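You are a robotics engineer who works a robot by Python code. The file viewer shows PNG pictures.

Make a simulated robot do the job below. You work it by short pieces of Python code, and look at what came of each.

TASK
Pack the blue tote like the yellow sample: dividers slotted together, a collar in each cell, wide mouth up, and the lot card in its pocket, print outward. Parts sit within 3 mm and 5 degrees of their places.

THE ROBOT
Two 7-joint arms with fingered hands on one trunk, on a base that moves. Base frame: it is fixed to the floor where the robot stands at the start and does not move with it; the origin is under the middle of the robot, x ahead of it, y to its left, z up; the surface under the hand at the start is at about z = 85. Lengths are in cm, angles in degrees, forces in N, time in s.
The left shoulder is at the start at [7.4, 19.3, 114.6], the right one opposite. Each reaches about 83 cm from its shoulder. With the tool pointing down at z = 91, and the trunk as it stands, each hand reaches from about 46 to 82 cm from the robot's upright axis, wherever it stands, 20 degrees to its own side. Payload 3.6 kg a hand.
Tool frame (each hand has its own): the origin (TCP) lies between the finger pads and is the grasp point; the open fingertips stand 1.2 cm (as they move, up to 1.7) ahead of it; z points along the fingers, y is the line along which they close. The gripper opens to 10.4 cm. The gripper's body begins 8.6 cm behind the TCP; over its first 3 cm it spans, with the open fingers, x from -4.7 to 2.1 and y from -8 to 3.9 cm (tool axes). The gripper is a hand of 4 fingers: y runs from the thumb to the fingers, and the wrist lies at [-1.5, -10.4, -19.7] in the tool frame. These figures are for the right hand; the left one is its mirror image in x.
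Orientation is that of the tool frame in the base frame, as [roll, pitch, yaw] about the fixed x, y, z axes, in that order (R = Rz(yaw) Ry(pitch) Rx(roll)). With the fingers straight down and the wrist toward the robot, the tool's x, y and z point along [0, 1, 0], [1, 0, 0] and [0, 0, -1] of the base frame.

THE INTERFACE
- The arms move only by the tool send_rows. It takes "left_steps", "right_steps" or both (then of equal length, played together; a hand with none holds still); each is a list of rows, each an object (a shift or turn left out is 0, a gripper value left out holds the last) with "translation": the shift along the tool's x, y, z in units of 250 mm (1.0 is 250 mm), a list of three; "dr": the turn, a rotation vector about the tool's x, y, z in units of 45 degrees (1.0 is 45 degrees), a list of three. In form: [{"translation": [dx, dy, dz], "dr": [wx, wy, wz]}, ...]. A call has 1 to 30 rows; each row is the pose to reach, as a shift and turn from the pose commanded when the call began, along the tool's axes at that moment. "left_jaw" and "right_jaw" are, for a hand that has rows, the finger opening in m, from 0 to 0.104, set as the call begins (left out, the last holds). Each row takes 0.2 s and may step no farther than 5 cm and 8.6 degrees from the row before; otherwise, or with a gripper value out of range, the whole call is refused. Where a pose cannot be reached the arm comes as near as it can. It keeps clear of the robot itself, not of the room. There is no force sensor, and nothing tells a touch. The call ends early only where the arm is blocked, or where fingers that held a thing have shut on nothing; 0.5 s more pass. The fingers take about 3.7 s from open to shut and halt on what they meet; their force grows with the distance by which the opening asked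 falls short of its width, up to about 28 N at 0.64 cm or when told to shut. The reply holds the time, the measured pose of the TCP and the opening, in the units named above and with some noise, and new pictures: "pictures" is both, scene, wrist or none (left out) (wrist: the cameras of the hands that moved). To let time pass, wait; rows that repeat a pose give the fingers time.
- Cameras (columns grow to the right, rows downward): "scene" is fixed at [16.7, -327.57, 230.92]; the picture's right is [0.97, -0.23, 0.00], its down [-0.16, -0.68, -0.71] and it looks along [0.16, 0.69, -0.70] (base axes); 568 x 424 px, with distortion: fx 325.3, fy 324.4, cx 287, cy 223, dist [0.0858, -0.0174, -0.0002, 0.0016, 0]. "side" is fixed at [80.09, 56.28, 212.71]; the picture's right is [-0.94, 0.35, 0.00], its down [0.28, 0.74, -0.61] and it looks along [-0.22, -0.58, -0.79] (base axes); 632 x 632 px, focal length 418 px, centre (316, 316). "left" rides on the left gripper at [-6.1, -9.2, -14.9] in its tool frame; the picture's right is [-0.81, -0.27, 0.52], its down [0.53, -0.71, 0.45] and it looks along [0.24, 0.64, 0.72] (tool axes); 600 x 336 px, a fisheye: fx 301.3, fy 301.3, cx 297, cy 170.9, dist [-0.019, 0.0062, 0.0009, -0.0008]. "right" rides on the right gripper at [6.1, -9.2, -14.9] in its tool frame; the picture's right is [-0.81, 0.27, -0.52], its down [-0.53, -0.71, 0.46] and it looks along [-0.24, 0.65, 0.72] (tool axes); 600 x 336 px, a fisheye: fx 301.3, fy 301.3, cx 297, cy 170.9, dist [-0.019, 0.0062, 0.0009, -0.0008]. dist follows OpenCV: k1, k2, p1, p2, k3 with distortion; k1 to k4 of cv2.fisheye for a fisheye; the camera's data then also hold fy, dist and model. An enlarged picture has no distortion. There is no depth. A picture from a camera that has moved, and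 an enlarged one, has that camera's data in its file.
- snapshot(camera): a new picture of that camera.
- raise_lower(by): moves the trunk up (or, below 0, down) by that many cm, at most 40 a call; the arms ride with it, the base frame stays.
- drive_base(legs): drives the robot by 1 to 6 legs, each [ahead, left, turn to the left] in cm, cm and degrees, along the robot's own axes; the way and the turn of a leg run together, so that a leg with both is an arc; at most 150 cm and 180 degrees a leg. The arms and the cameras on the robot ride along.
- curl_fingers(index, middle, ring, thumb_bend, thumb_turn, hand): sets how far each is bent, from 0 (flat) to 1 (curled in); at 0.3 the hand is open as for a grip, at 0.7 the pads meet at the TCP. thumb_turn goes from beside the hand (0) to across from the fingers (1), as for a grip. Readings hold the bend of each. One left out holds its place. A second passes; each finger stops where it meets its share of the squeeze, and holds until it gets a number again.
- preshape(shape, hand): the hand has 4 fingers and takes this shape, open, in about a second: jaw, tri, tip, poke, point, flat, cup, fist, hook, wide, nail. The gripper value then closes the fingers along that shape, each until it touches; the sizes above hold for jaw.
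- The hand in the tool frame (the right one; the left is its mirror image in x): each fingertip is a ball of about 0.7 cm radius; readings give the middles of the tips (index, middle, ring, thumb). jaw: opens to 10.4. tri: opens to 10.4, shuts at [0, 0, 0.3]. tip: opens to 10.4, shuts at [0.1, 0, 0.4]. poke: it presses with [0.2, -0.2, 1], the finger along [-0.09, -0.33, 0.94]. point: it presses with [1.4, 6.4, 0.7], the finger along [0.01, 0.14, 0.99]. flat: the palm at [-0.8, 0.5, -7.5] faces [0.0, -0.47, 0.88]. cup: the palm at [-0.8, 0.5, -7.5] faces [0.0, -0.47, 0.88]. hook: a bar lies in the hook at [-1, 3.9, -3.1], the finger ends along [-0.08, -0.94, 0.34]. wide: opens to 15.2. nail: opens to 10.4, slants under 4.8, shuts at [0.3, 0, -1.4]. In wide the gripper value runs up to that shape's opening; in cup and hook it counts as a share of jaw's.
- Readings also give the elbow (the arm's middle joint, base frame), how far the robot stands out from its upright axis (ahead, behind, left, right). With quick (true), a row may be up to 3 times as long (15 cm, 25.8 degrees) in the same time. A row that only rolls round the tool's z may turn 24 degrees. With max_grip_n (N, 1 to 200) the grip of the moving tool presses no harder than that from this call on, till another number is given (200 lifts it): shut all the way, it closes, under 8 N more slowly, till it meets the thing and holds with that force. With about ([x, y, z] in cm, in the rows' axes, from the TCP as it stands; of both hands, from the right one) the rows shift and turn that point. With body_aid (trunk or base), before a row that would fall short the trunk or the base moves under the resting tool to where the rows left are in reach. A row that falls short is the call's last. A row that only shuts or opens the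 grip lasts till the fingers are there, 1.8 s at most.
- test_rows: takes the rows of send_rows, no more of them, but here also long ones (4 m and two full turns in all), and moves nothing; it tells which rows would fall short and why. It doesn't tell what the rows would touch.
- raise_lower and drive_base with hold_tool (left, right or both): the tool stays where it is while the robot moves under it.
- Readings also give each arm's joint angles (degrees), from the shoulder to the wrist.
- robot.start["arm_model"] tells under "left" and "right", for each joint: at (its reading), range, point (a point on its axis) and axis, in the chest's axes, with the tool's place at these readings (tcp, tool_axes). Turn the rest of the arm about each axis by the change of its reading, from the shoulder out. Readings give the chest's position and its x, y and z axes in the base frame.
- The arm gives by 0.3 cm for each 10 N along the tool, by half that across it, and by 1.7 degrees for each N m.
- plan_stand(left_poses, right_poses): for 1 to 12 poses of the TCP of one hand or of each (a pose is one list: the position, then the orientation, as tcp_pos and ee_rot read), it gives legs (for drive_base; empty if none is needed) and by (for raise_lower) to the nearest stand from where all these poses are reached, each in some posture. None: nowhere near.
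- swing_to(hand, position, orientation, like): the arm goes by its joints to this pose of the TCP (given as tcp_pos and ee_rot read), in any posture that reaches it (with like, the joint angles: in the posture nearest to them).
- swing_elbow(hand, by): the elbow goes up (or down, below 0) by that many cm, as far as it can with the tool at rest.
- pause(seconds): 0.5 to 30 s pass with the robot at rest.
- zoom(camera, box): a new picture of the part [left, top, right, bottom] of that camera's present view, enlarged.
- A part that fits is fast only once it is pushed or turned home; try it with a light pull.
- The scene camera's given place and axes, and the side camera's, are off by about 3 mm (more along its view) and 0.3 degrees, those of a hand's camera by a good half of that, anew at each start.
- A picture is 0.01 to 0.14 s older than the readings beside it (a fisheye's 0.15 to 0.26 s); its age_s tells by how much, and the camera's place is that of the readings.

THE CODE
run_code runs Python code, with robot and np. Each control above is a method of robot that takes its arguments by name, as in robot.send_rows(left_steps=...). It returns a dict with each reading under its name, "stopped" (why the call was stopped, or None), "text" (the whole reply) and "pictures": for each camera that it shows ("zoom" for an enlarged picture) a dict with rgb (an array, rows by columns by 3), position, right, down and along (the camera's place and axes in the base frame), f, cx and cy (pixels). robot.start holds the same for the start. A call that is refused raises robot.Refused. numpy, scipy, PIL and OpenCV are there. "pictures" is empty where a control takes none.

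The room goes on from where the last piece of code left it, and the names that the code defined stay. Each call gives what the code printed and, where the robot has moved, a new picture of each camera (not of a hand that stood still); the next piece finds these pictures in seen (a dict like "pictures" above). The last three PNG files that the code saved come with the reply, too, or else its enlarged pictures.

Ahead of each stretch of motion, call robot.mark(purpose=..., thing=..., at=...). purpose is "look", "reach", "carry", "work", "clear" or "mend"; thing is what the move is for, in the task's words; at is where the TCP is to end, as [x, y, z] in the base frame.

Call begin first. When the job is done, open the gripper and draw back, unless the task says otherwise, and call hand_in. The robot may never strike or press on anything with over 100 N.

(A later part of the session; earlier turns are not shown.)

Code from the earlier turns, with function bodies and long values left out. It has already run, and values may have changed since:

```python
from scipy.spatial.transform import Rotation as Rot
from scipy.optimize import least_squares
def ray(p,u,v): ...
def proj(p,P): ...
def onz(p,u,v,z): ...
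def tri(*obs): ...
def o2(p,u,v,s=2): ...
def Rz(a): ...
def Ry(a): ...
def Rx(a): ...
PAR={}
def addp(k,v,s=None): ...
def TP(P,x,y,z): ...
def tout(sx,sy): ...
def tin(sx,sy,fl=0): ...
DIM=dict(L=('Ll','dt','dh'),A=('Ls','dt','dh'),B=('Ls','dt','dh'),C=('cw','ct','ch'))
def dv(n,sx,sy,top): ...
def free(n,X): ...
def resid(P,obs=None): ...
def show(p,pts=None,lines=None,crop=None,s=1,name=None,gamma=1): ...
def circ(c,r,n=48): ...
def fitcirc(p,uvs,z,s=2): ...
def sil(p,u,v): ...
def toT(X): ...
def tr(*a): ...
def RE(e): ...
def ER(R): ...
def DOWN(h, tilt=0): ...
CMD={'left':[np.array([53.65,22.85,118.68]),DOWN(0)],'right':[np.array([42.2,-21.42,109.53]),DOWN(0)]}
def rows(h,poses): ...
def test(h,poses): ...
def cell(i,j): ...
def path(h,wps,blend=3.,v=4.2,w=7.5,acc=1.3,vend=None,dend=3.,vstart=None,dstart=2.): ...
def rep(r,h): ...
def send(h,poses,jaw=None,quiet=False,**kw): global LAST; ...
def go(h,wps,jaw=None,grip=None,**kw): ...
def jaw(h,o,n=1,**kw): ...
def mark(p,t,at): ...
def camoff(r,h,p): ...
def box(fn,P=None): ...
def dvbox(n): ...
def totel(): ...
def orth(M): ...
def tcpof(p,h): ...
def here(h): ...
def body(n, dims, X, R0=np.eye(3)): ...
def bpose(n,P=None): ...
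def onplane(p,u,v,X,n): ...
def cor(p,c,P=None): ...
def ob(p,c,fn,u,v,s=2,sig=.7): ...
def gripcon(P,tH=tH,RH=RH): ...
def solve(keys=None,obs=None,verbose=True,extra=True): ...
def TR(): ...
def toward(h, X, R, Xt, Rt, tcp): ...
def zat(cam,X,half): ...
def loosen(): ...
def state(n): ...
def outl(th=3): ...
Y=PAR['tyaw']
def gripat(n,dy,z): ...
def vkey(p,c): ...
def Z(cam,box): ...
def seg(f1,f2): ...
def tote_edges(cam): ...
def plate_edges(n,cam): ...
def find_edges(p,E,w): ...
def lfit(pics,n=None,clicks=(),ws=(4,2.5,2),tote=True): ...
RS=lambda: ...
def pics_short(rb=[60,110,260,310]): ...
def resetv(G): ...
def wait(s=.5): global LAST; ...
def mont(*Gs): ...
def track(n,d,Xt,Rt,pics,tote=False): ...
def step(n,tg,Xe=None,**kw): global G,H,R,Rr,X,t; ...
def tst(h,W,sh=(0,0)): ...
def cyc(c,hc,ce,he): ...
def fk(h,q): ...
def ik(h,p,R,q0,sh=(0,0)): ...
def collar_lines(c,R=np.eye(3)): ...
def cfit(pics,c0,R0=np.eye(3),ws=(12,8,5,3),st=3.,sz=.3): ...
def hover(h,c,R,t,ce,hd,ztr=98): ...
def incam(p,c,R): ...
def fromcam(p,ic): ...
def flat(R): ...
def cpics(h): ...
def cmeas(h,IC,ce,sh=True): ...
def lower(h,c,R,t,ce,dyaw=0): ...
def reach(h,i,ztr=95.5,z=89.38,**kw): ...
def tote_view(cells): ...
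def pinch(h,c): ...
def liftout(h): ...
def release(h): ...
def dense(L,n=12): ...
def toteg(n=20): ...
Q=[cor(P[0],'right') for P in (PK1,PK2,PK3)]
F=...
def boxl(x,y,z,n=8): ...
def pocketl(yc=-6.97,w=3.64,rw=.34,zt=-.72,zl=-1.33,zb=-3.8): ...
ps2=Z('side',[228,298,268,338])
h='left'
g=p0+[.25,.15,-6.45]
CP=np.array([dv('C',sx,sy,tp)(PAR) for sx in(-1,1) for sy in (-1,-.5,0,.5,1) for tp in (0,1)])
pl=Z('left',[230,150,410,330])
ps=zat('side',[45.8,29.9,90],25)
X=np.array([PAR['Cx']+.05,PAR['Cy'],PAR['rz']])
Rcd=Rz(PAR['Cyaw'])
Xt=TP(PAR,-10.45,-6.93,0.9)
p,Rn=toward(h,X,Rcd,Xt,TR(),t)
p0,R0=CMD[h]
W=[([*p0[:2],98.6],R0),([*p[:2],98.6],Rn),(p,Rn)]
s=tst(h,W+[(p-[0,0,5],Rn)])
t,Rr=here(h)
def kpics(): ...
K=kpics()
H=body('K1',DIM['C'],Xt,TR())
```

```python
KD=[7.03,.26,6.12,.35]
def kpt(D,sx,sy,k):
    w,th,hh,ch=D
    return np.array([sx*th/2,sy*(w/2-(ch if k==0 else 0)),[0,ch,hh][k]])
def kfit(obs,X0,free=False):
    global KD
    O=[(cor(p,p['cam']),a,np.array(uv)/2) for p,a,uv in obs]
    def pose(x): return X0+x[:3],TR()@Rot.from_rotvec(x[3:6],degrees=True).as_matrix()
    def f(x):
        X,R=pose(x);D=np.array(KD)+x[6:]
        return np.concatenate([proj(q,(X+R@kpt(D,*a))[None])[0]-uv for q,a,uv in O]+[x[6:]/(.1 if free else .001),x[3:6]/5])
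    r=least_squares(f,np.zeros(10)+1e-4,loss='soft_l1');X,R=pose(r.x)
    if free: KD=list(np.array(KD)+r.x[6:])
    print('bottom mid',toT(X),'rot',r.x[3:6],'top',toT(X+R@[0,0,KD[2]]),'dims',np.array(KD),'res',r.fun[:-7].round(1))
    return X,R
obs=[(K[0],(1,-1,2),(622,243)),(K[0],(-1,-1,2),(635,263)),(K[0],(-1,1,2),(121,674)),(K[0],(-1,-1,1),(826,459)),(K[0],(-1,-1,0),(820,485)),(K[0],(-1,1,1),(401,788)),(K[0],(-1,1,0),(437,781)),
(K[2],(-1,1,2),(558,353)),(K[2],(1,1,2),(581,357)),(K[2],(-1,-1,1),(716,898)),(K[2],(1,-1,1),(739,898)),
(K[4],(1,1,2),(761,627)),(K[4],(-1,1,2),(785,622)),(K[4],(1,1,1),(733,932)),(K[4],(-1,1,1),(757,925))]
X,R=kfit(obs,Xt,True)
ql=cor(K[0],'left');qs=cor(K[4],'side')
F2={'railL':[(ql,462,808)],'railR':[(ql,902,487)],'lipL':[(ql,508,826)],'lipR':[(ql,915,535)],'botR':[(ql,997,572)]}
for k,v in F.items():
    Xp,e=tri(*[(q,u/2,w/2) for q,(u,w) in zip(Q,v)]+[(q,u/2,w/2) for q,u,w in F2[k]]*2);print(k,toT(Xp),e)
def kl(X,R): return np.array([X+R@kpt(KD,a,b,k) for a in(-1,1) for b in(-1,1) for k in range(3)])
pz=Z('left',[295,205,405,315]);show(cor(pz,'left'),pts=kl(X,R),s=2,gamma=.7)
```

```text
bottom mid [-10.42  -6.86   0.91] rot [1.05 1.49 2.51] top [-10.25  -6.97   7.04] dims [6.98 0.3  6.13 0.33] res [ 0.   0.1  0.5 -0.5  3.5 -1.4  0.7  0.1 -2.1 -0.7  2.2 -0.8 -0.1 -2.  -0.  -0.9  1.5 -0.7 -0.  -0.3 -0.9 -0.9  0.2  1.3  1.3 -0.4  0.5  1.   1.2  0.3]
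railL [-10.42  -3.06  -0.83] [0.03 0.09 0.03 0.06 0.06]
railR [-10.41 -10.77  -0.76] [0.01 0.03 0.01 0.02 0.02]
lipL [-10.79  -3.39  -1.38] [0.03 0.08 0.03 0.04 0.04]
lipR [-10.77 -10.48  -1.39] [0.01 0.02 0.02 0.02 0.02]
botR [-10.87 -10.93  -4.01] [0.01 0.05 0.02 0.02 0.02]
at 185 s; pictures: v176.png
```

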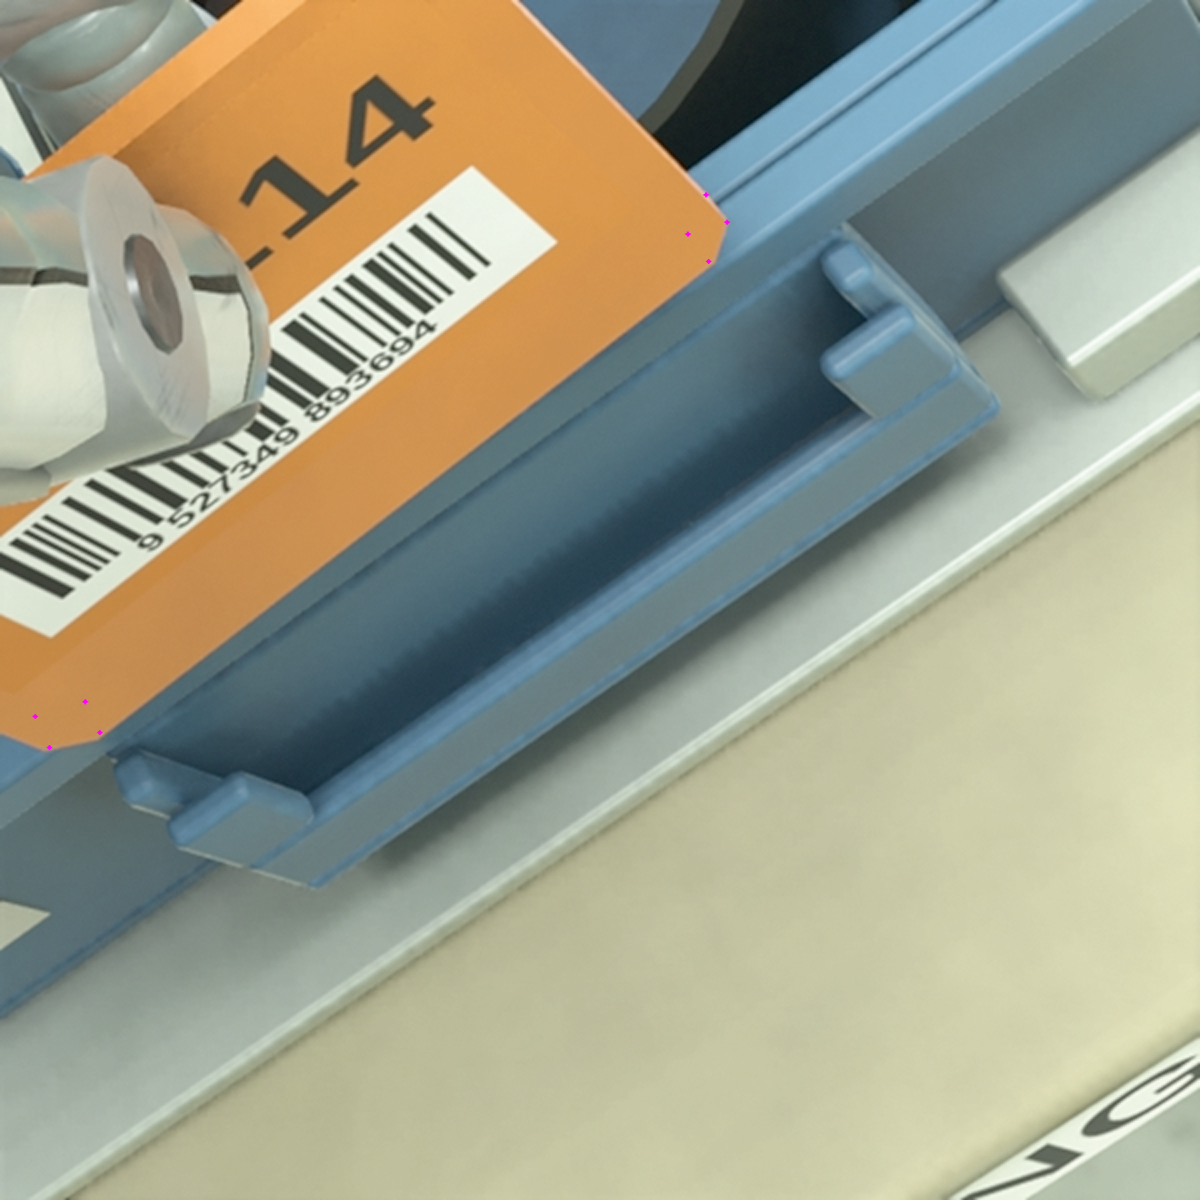

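```python
W=[toward(h,X,R,TP(PAR,*q),TR(),t) for q in ((-10.5,-6.93,.45),(-10.5,-6.93,-.3),(-10.42,-6.93,-.8))]
print([w[0] for w in W])
go(h,W,v=.5,w=1.6,acc=.3,blend=.15)
wait()
t,Rr=here(h)
K=kpics()
lfit(K,None,(),ws=(7,4,2.5))
Xt=TP(PAR,-10.42,-6.93,-.8)
for p_ in (K[0],K[2],K[4]): show(cor(p_,p_['cam']),pts=kl(Xt,TR()),s=2,gamma=.8)
```

```text
[array([ 39.12, -13.17,  96.63]), array([ 39.12, -13.17,  95.88]), array([ 39.2 , -13.17,  95.38])]
left t 186.9 stop None tcp [39.01, -12.83, 95.74] [178.6, 0.7, 76.8] cmd [ 39.2  -13.17  95.38] [178.37   0.82  76.77] open 0.01 
  tips [[-0.6, 0.65, 0.53], [1.13, 0.58, 0.24], [2.76, 0.03, -0.02], [-0.11, -0.8, 0.4]] q [96.8, 58.3, -63.2, 135.5, 53.8, -82.9, 59.0] chest [-1.04, -27.17, 115.67]
{"left joints allow a turn about the tool's z of": [230.0, -110.0]}
by camera [ 39.05 -13.05  95.79] [178.53   0.52  76.71] cmd [ 39.2  -13.17  95.38] [178.37   0.82  76.77]
rms 0.8786513562160672 max 4.301067742553293 12
rms 0.5199221051017762 max 3.8738219335803454 9
rms 0.2585803173133442 max 2.5395752471336386 13
40 edges; tote [50.01, -6.41, -3.67]
at 187 s; pictures: scene, left, side, v177.png, v178.png, v179.png
```

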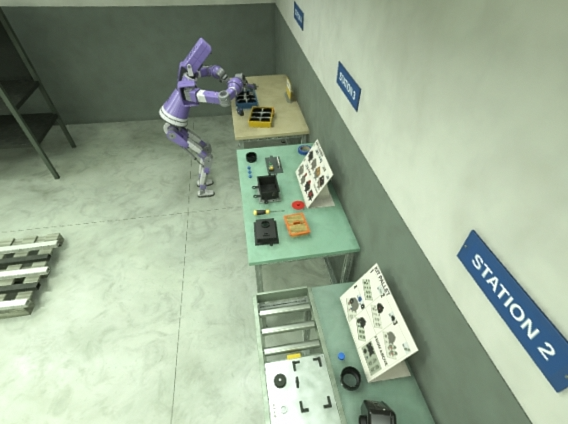

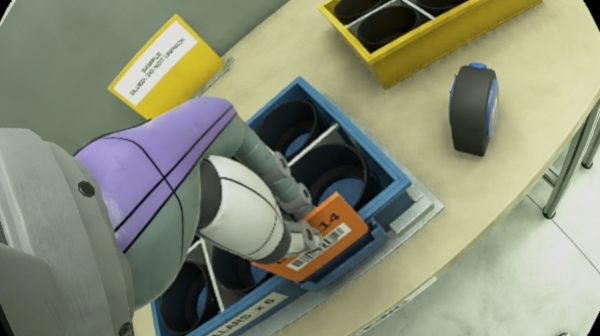

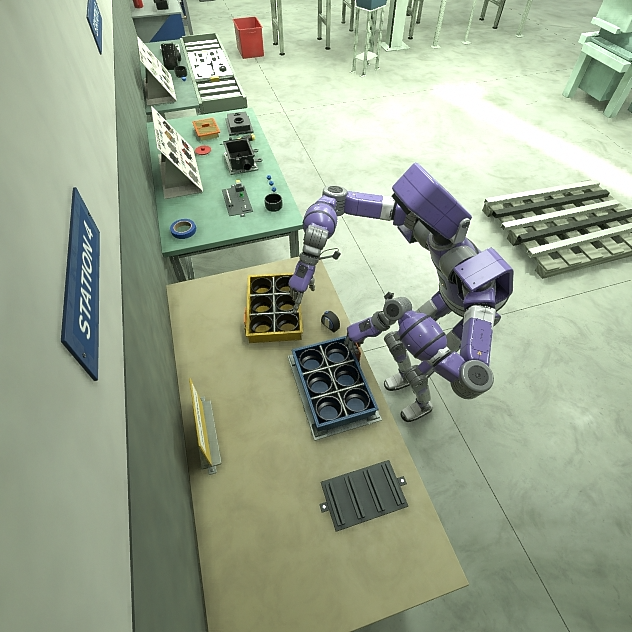

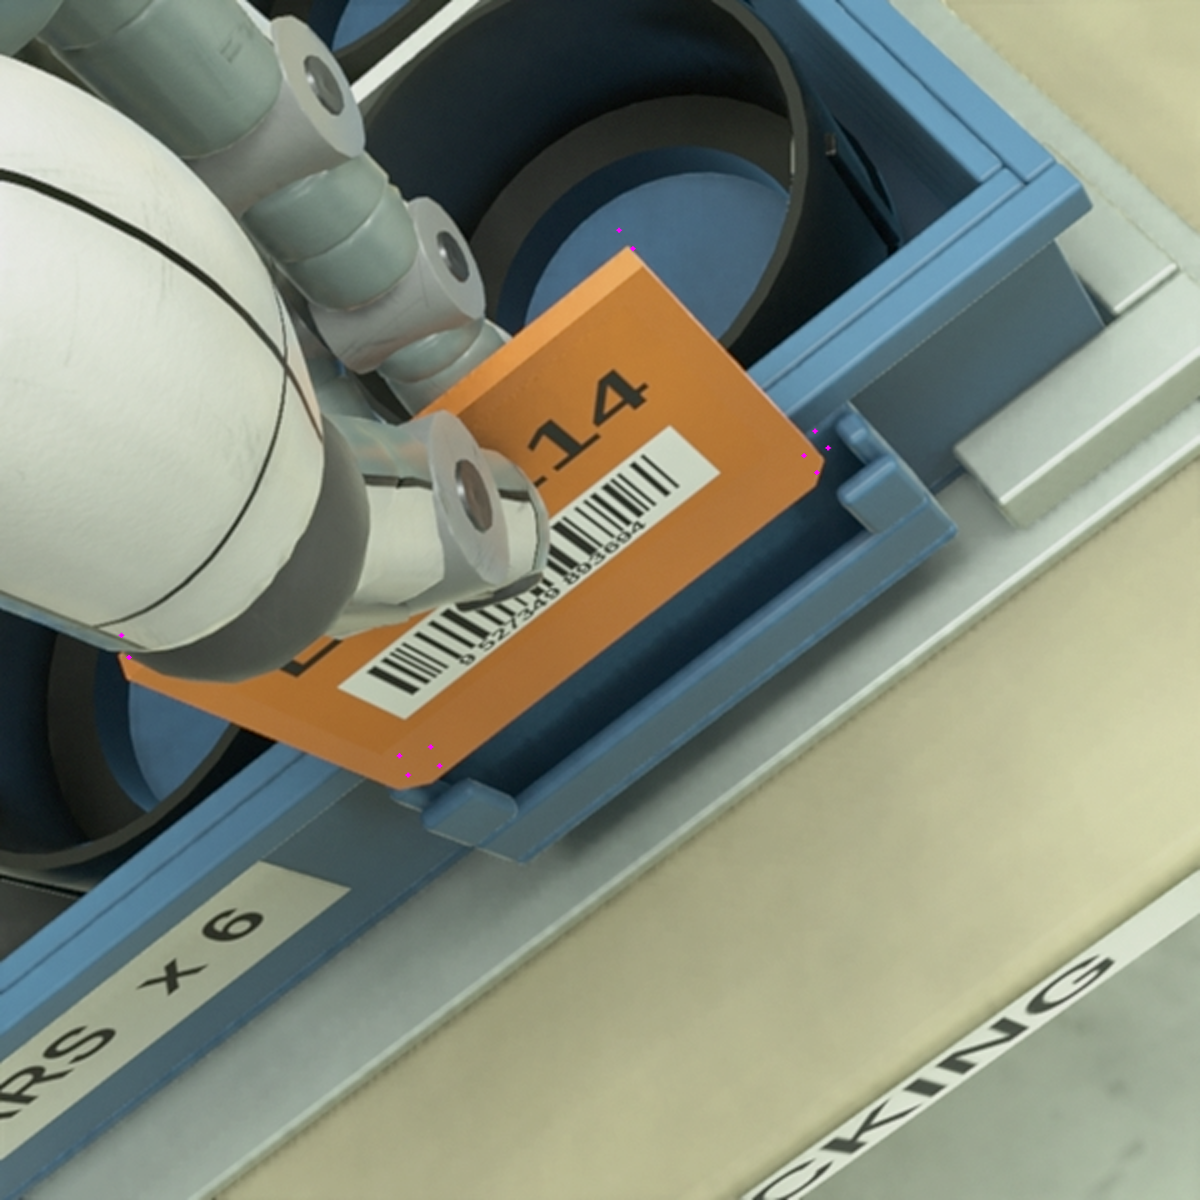

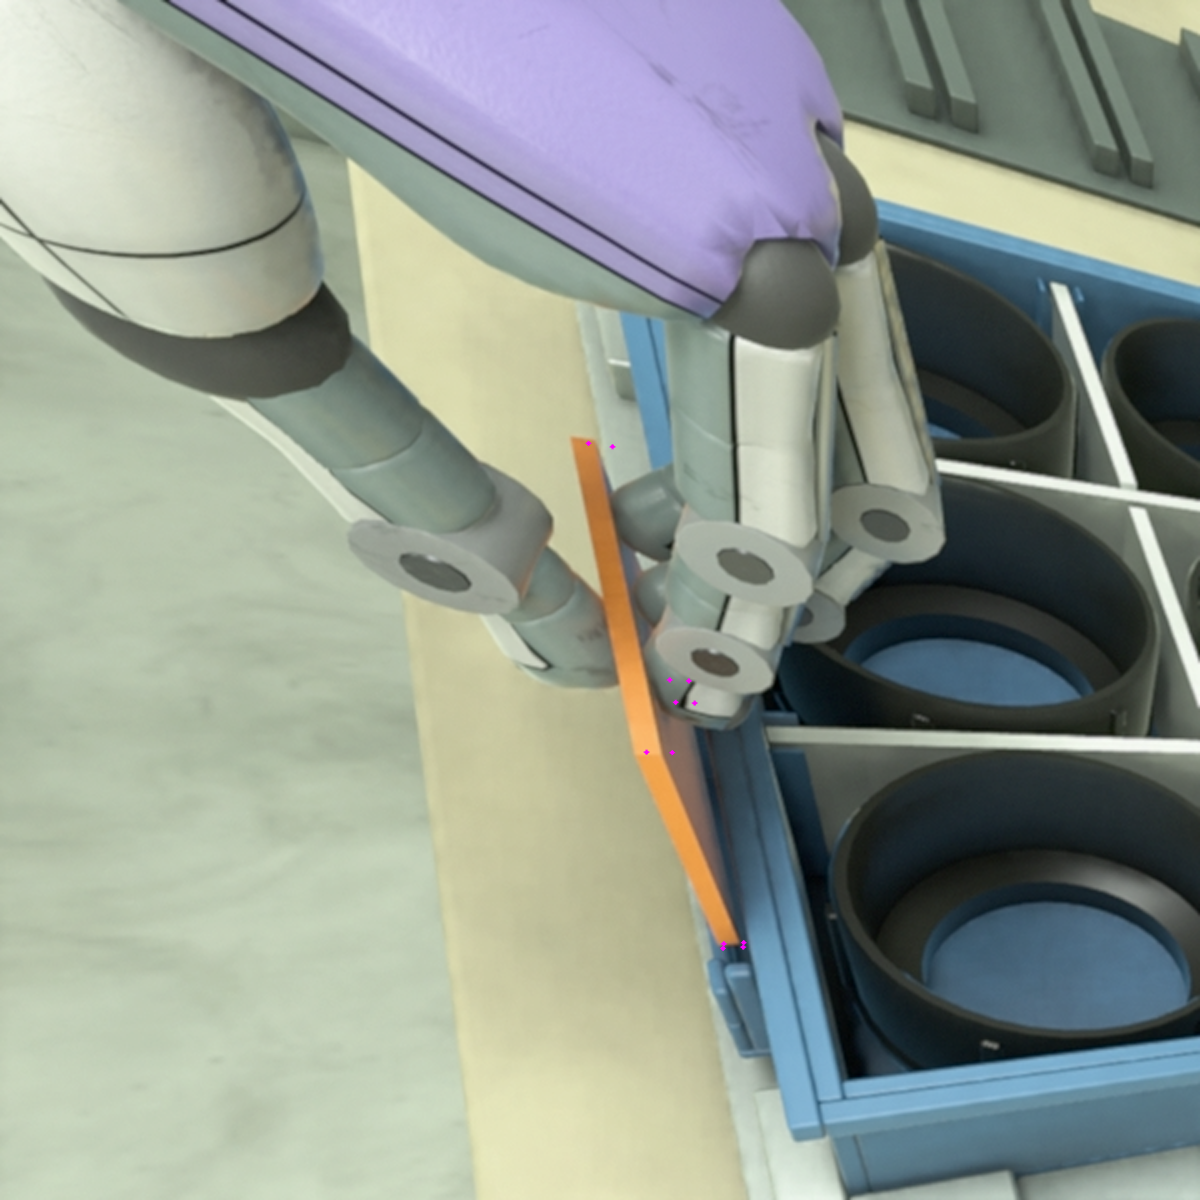

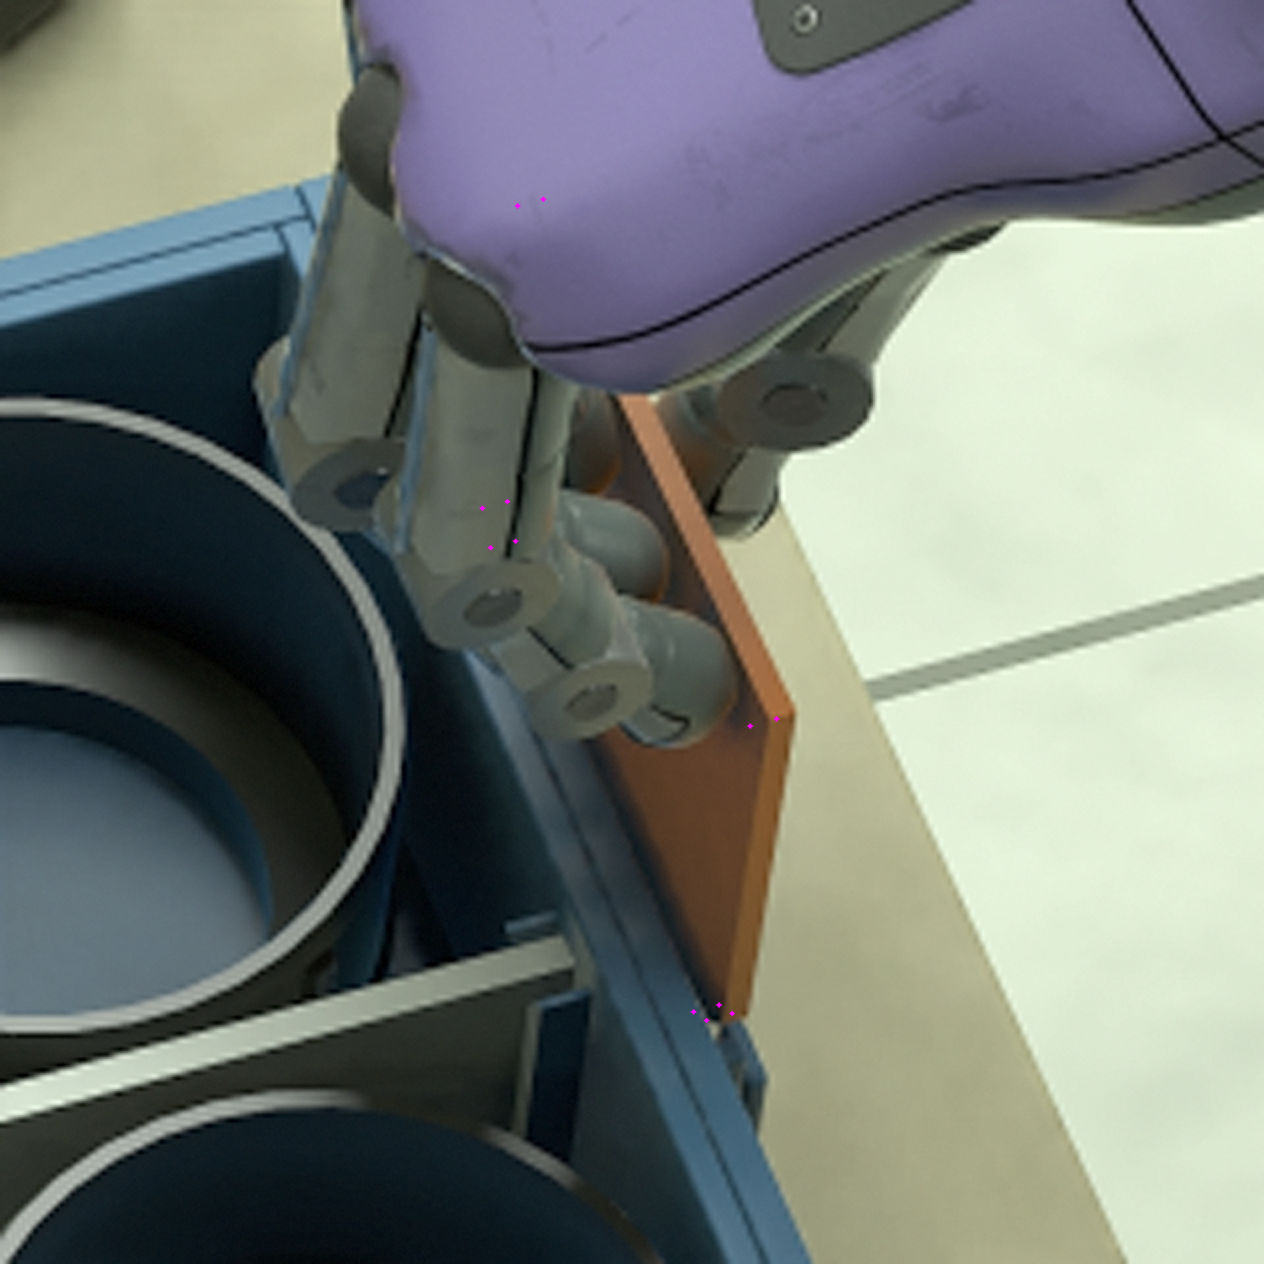

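```python
obs=[(K[0],(1,-1,2),(628,246)),(K[0],(-1,-1,2),(642,266)),(K[0],(-1,1,2),(127,678)),(K[0],(1,1,2),(118,655)),(K[0],(-1,-1,1),(823,461)),(K[0],(-1,-1,0),(816,486)),(K[0],(-1,1,1),(399,789)),(K[0],(-1,1,0),(434,782)),
(K[2],(-1,1,2),(571,436)),(K[2],(1,1,2),(594,439)),(K[2],(-1,-1,1),(718,943)),(K[2],(1,-1,1),(739,943)),(K[2],(-1,-1,2),(634,753)),(K[2],(1,-1,2),(661,755)),
(K[4],(1,1,2),(773,717)),(K[4],(-1,1,2),(796,712)),(K[4],(1,1,1),(722,1022)),(K[4],(-1,1,1),(745,1016))]
X,R=kfit(obs,Xt)
print([toT(X+R@kpt(KD,0,s,0)) for s in(-1,1)])
```

```text
bottom mid [-10.51  -6.77  -0.8 ] rot [ 1.19 -0.96  0.46] top [-10.61  -6.9    5.33] dims [6.98 0.3  6.13 0.33] res [-0.4 -0.4 -0.2 -1.1  0.9 -2.   1.3 -1.8  0.4  0.1 -2.1 -0.3  0.7 -0.1 -1.2 -1.4 -1.1  0.  -0.4  0.1 -0.   0.7 -0.5 -0.  -0.5  0.2 -1.1 -0.7 -0.7  1.   0.9
  0.   0.5  1.5  1.7  1.1]
[array([-10.48,  -9.94,  -0.86]), array([-10.54,  -3.61,  -0.73])]
at 187 s; pictures: none, as the robot has not moved
```

```python
Rt=TR()@Rot.from_rotvec([.4,-.8,0],degrees=True).as_matrix()
W=[toward(h,X,R,TP(PAR,*q),Rt,t) for q in ((-10.32,-6.9,-.9),(-10.32,-6.9,-1.5),(-10.35,-6.9,-2.2))]
go(h,W,v=.35,w=1.6,acc=.2,blend=.08,vstart=.15,dstart=.4)
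wait()
t,Rr=here(h)
K=kpics()
lfit(K,None,(),ws=(7,4,2.5))
Xt=TP(PAR,-10.35,-6.9,-2.2)
for p_ in (K[0],K[2],K[4]): show(cor(p_,p_['cam']),pts=kl(Xt,Rt),s=2,gamma=.8)
```

```text
left t 189.3 stop None tcp [39.24, -13.04, 94.42] [178.5, 1.7, 76.3] cmd [ 39.37 -13.24  93.98] [178.39   1.62  76.31] open 0.01 
  tips [[-0.6, 0.65, 0.53], [1.13, 0.58, 0.24], [2.76, 0.1, 0.02], [0.06, -0.82, 0.32]] q [94.4, 59.1, -63.6, 134.7, 52.3, -79.6, 58.3] chest [-1.04, -27.17, 115.67]
{"left joints allow a turn about the tool's z of": [220.0, -110.0]}
by camera [ 39.29 -12.97  94.39] [178.47   1.74  76.27] cmd [ 39.37 -13.24  93.98] [178.39   1.62  76.31]
rms 0.9950354410112657 max 5.824587542205612 12
rms 0.5581533360161249 max 5.8588086527665775 12
rms 0.24660759302852625 max 2.0180808332182916 10
39 edges; tote [50.01, -6.41, -3.66]
at 190 s; pictures: scene, left, side, v180.png, v181.png, v182.png
```

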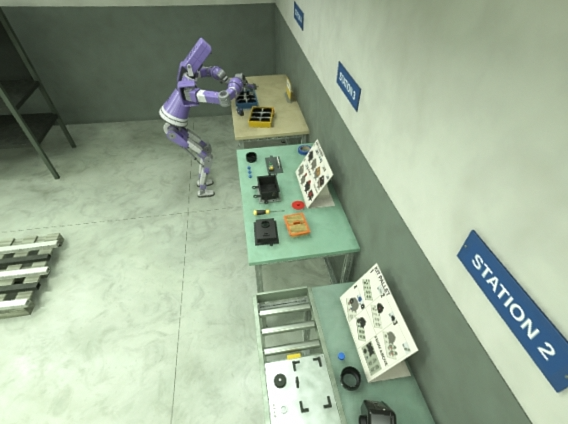

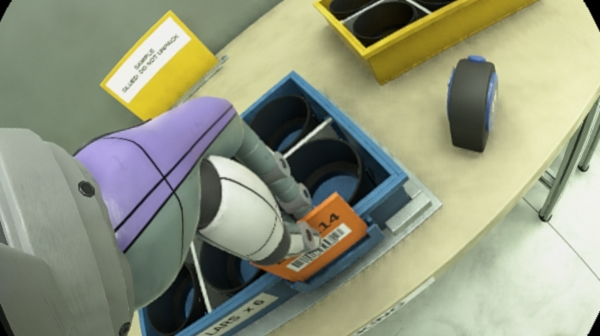

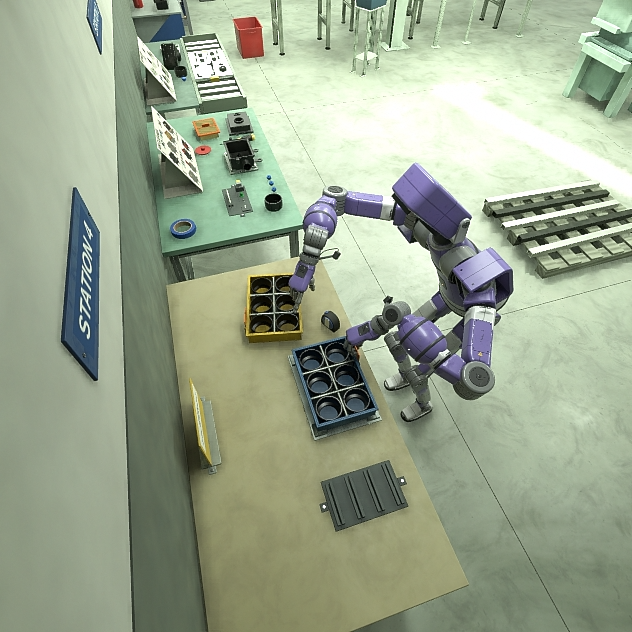

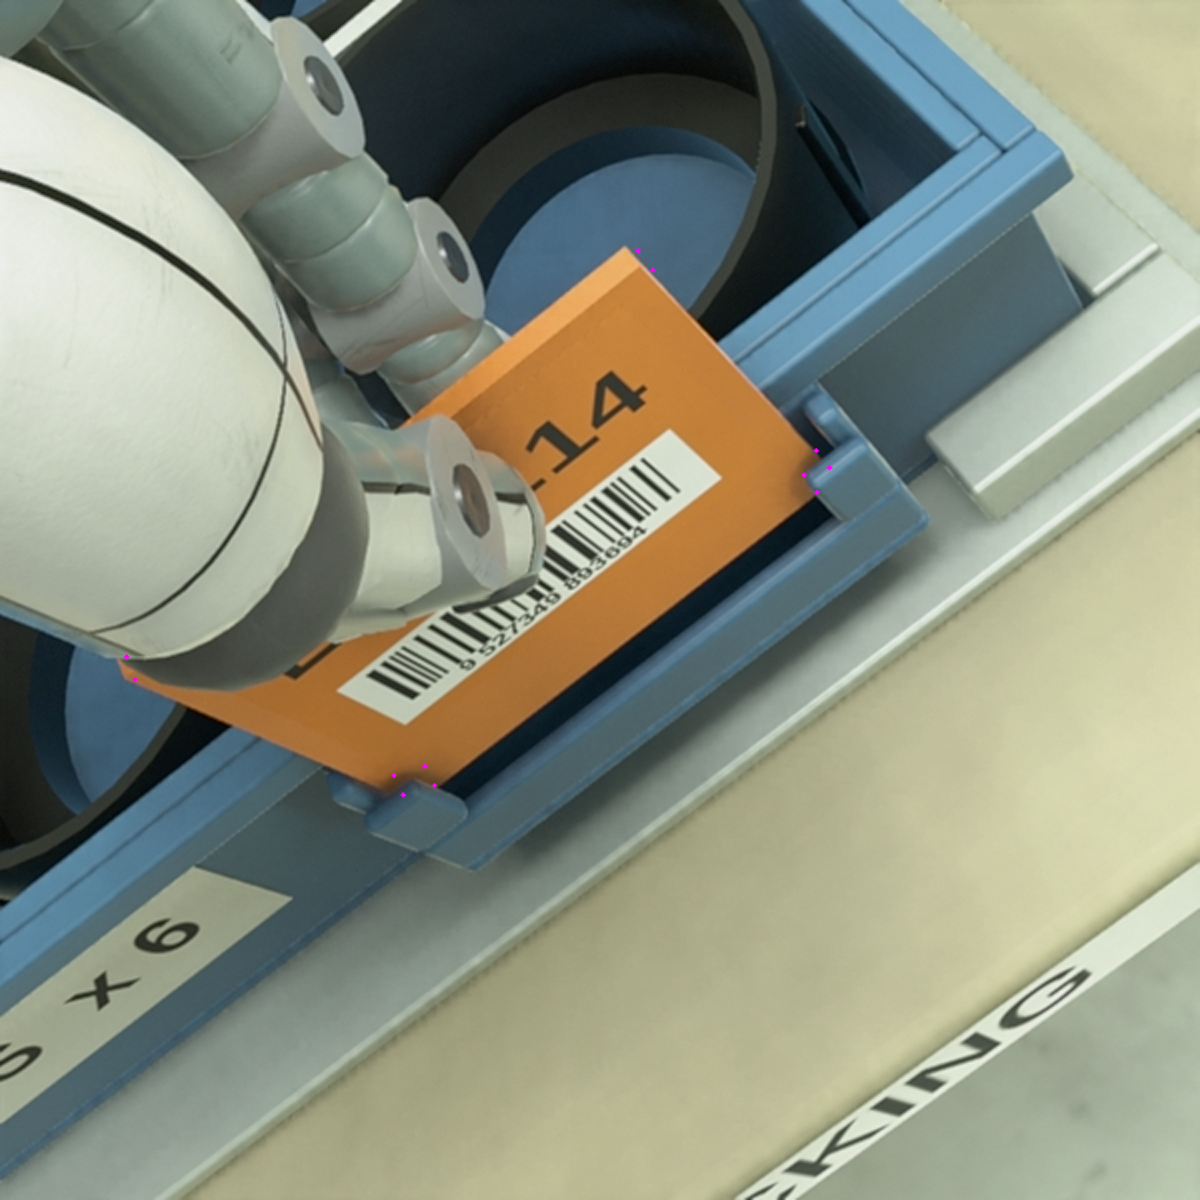

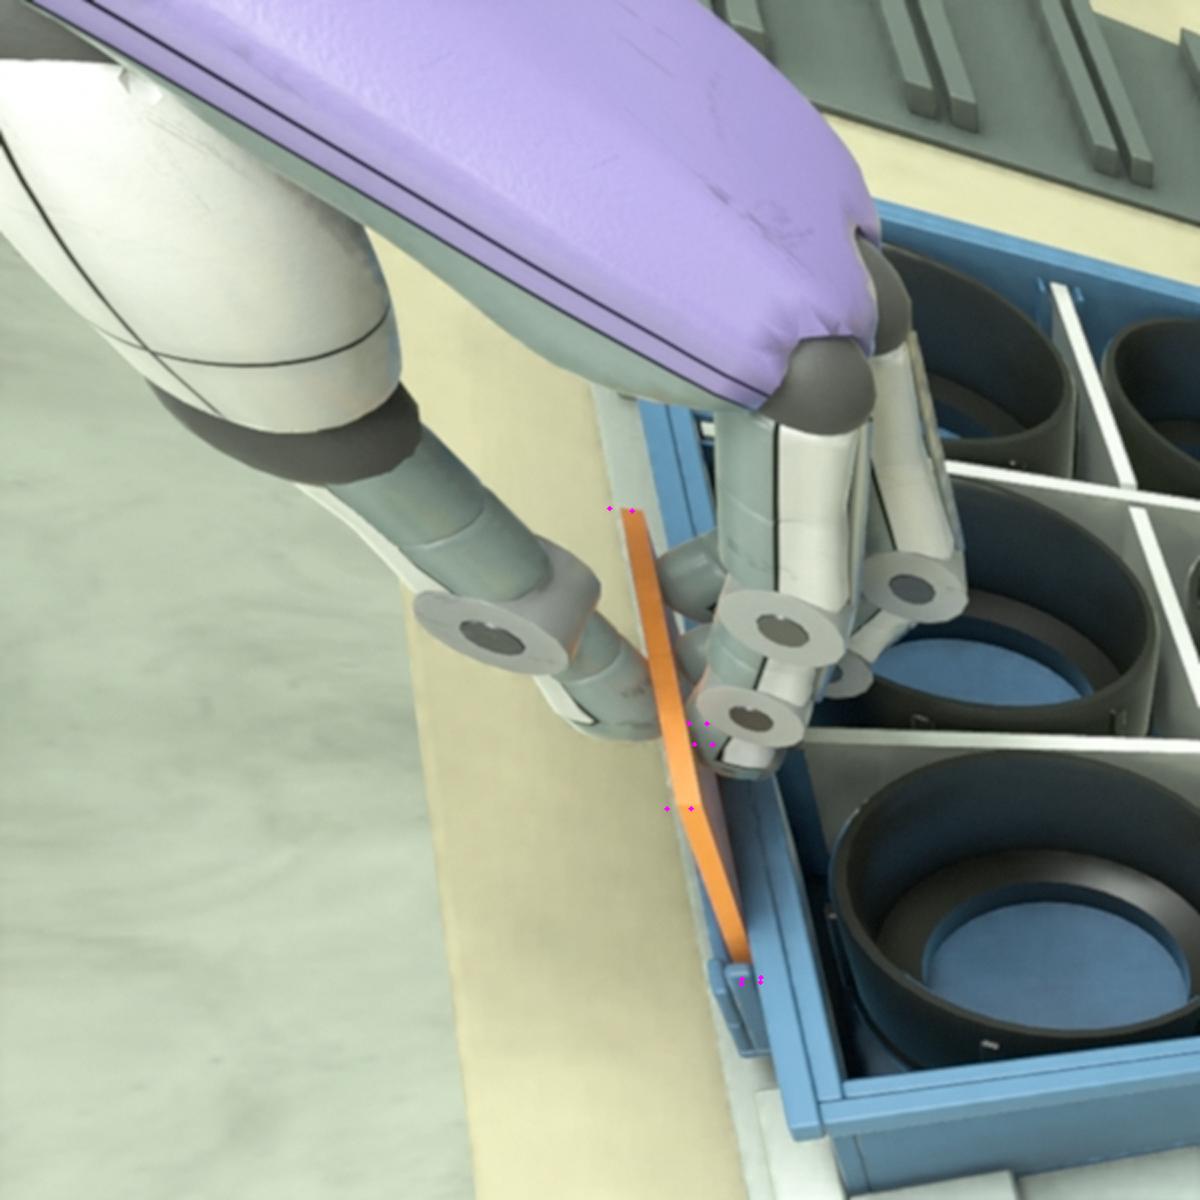

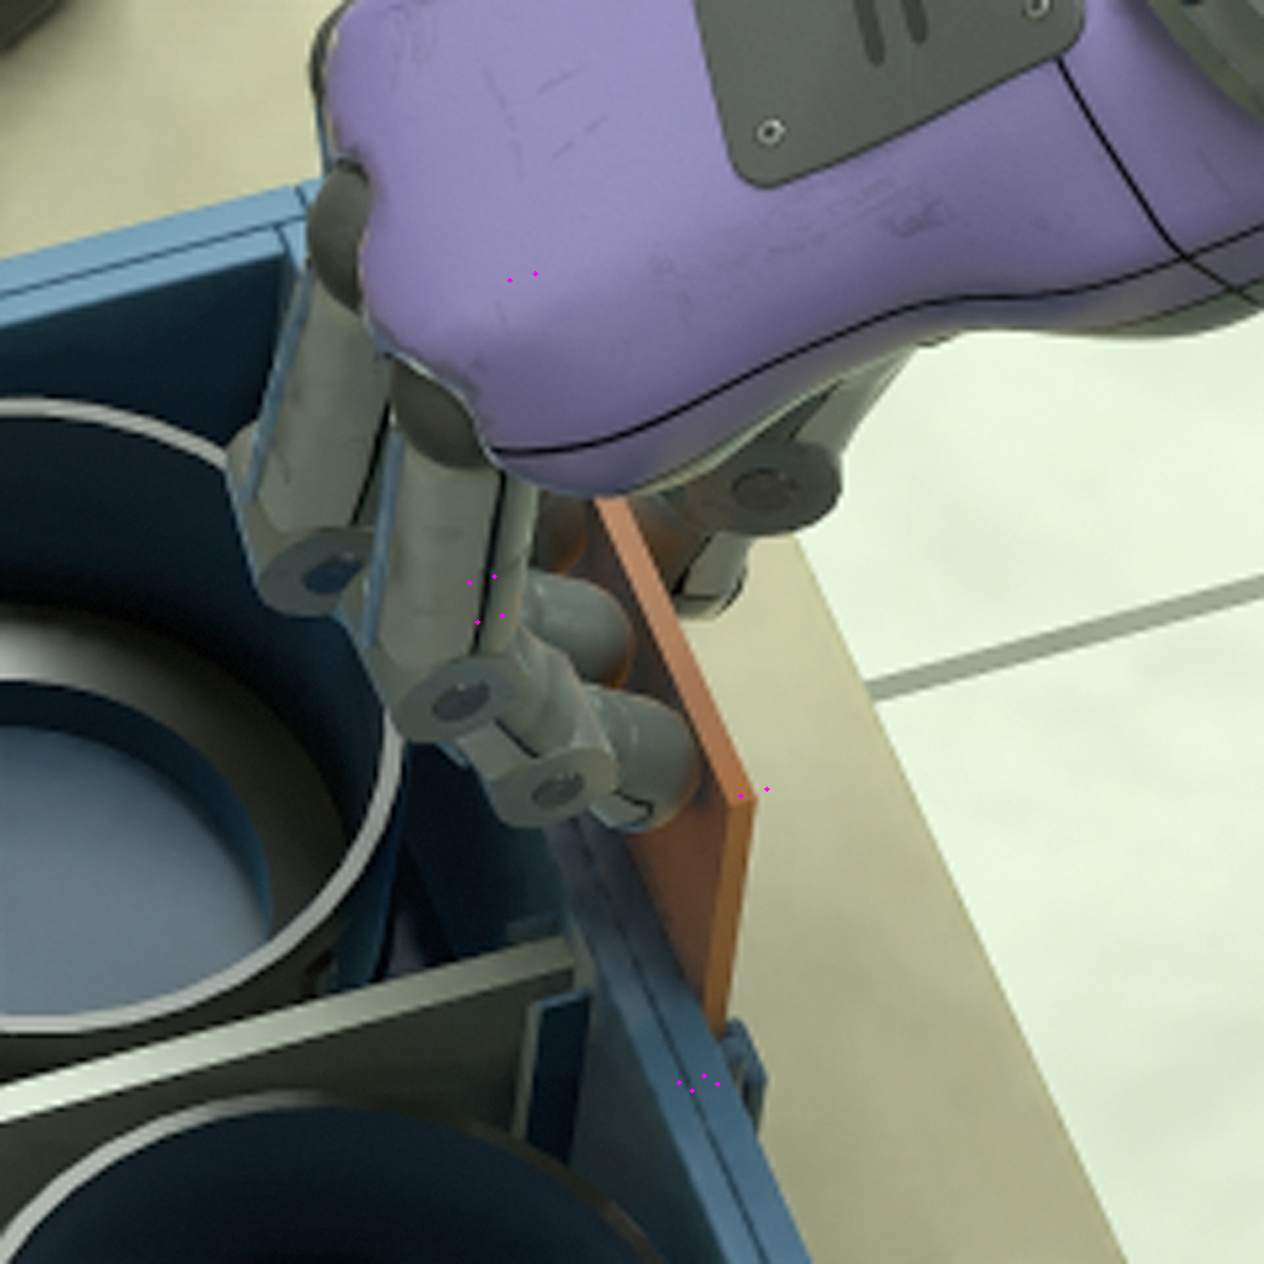

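```python
q2=cor(ps2,'side');zr=PAR['tz']-.5
for zr in (PAR['tz']-.6,PAR['tz']-.3):
    a=onz(q2,558/2,942/2,zr-.76);b=onplane(q2,527/2,765/2,a+[0,-.36,0],np.array([0.35,.94,0]));print('sample card top above rim',b[2]-zr,b-a)
p0,R0=CMD[h]
mark('work','lot card',p0+[0,0,-1.2])
go(h,[(p0+TR()@[-.06,-.04,-1.62],R0)],v=.4,acc=.2)
wait()
t,Rr=here(h)
K=kpics()
lfit(K,None,(),ws=(7,4,2.5))
Xt=TP(PAR,-10.38,-6.92,-3.75)
for p_ in (K[0],K[2],K[4]): show(cor(p_,p_['cam']),pts=kl(Xt,TR()),s=2,gamma=.8)
```

```text
sample card top above rim 2.1801001104156086 [-0.12 -0.31  2.94]
sample card top above rim 2.1718501203041995 [-0.12 -0.31  2.93]
left t 191.5 stop None tcp [39.03, -13.1, 92.78] [178.5, 1.7, 76.3] cmd [ 39.31 -13.27  92.36] [178.39   1.62  76.31] open 0.01 
  tips [[-0.6, 0.65, 0.53], [1.13, 0.58, 0.24], [2.76, 0.1, 0.02], [0.06, -0.82, 0.32]] q [92.0, 59.2, -64.7, 134.8, 49.1, -78.1, 58.9] chest [-1.04, -27.17, 115.67]
{"left joints allow a turn about the tool's z of": [230.0, -100.0]}
by camera [ 39.14 -13.14  92.9 ] [178.46   1.78  76.2 ] cmd [ 39.31 -13.27  92.36] [178.39   1.62  76.31]
rms 0.9515562631733446 max 4.132276037599106 11
rms 0.5502962795882921 max 4.635665528762408 10
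rms 0.2702101120118811 max 2.2051684948183805 10
39 edges; tote [50.01, -6.41, -3.65]
at 192 s; pictures: scene, left, side, v183.png, v184.png, v185.png
```

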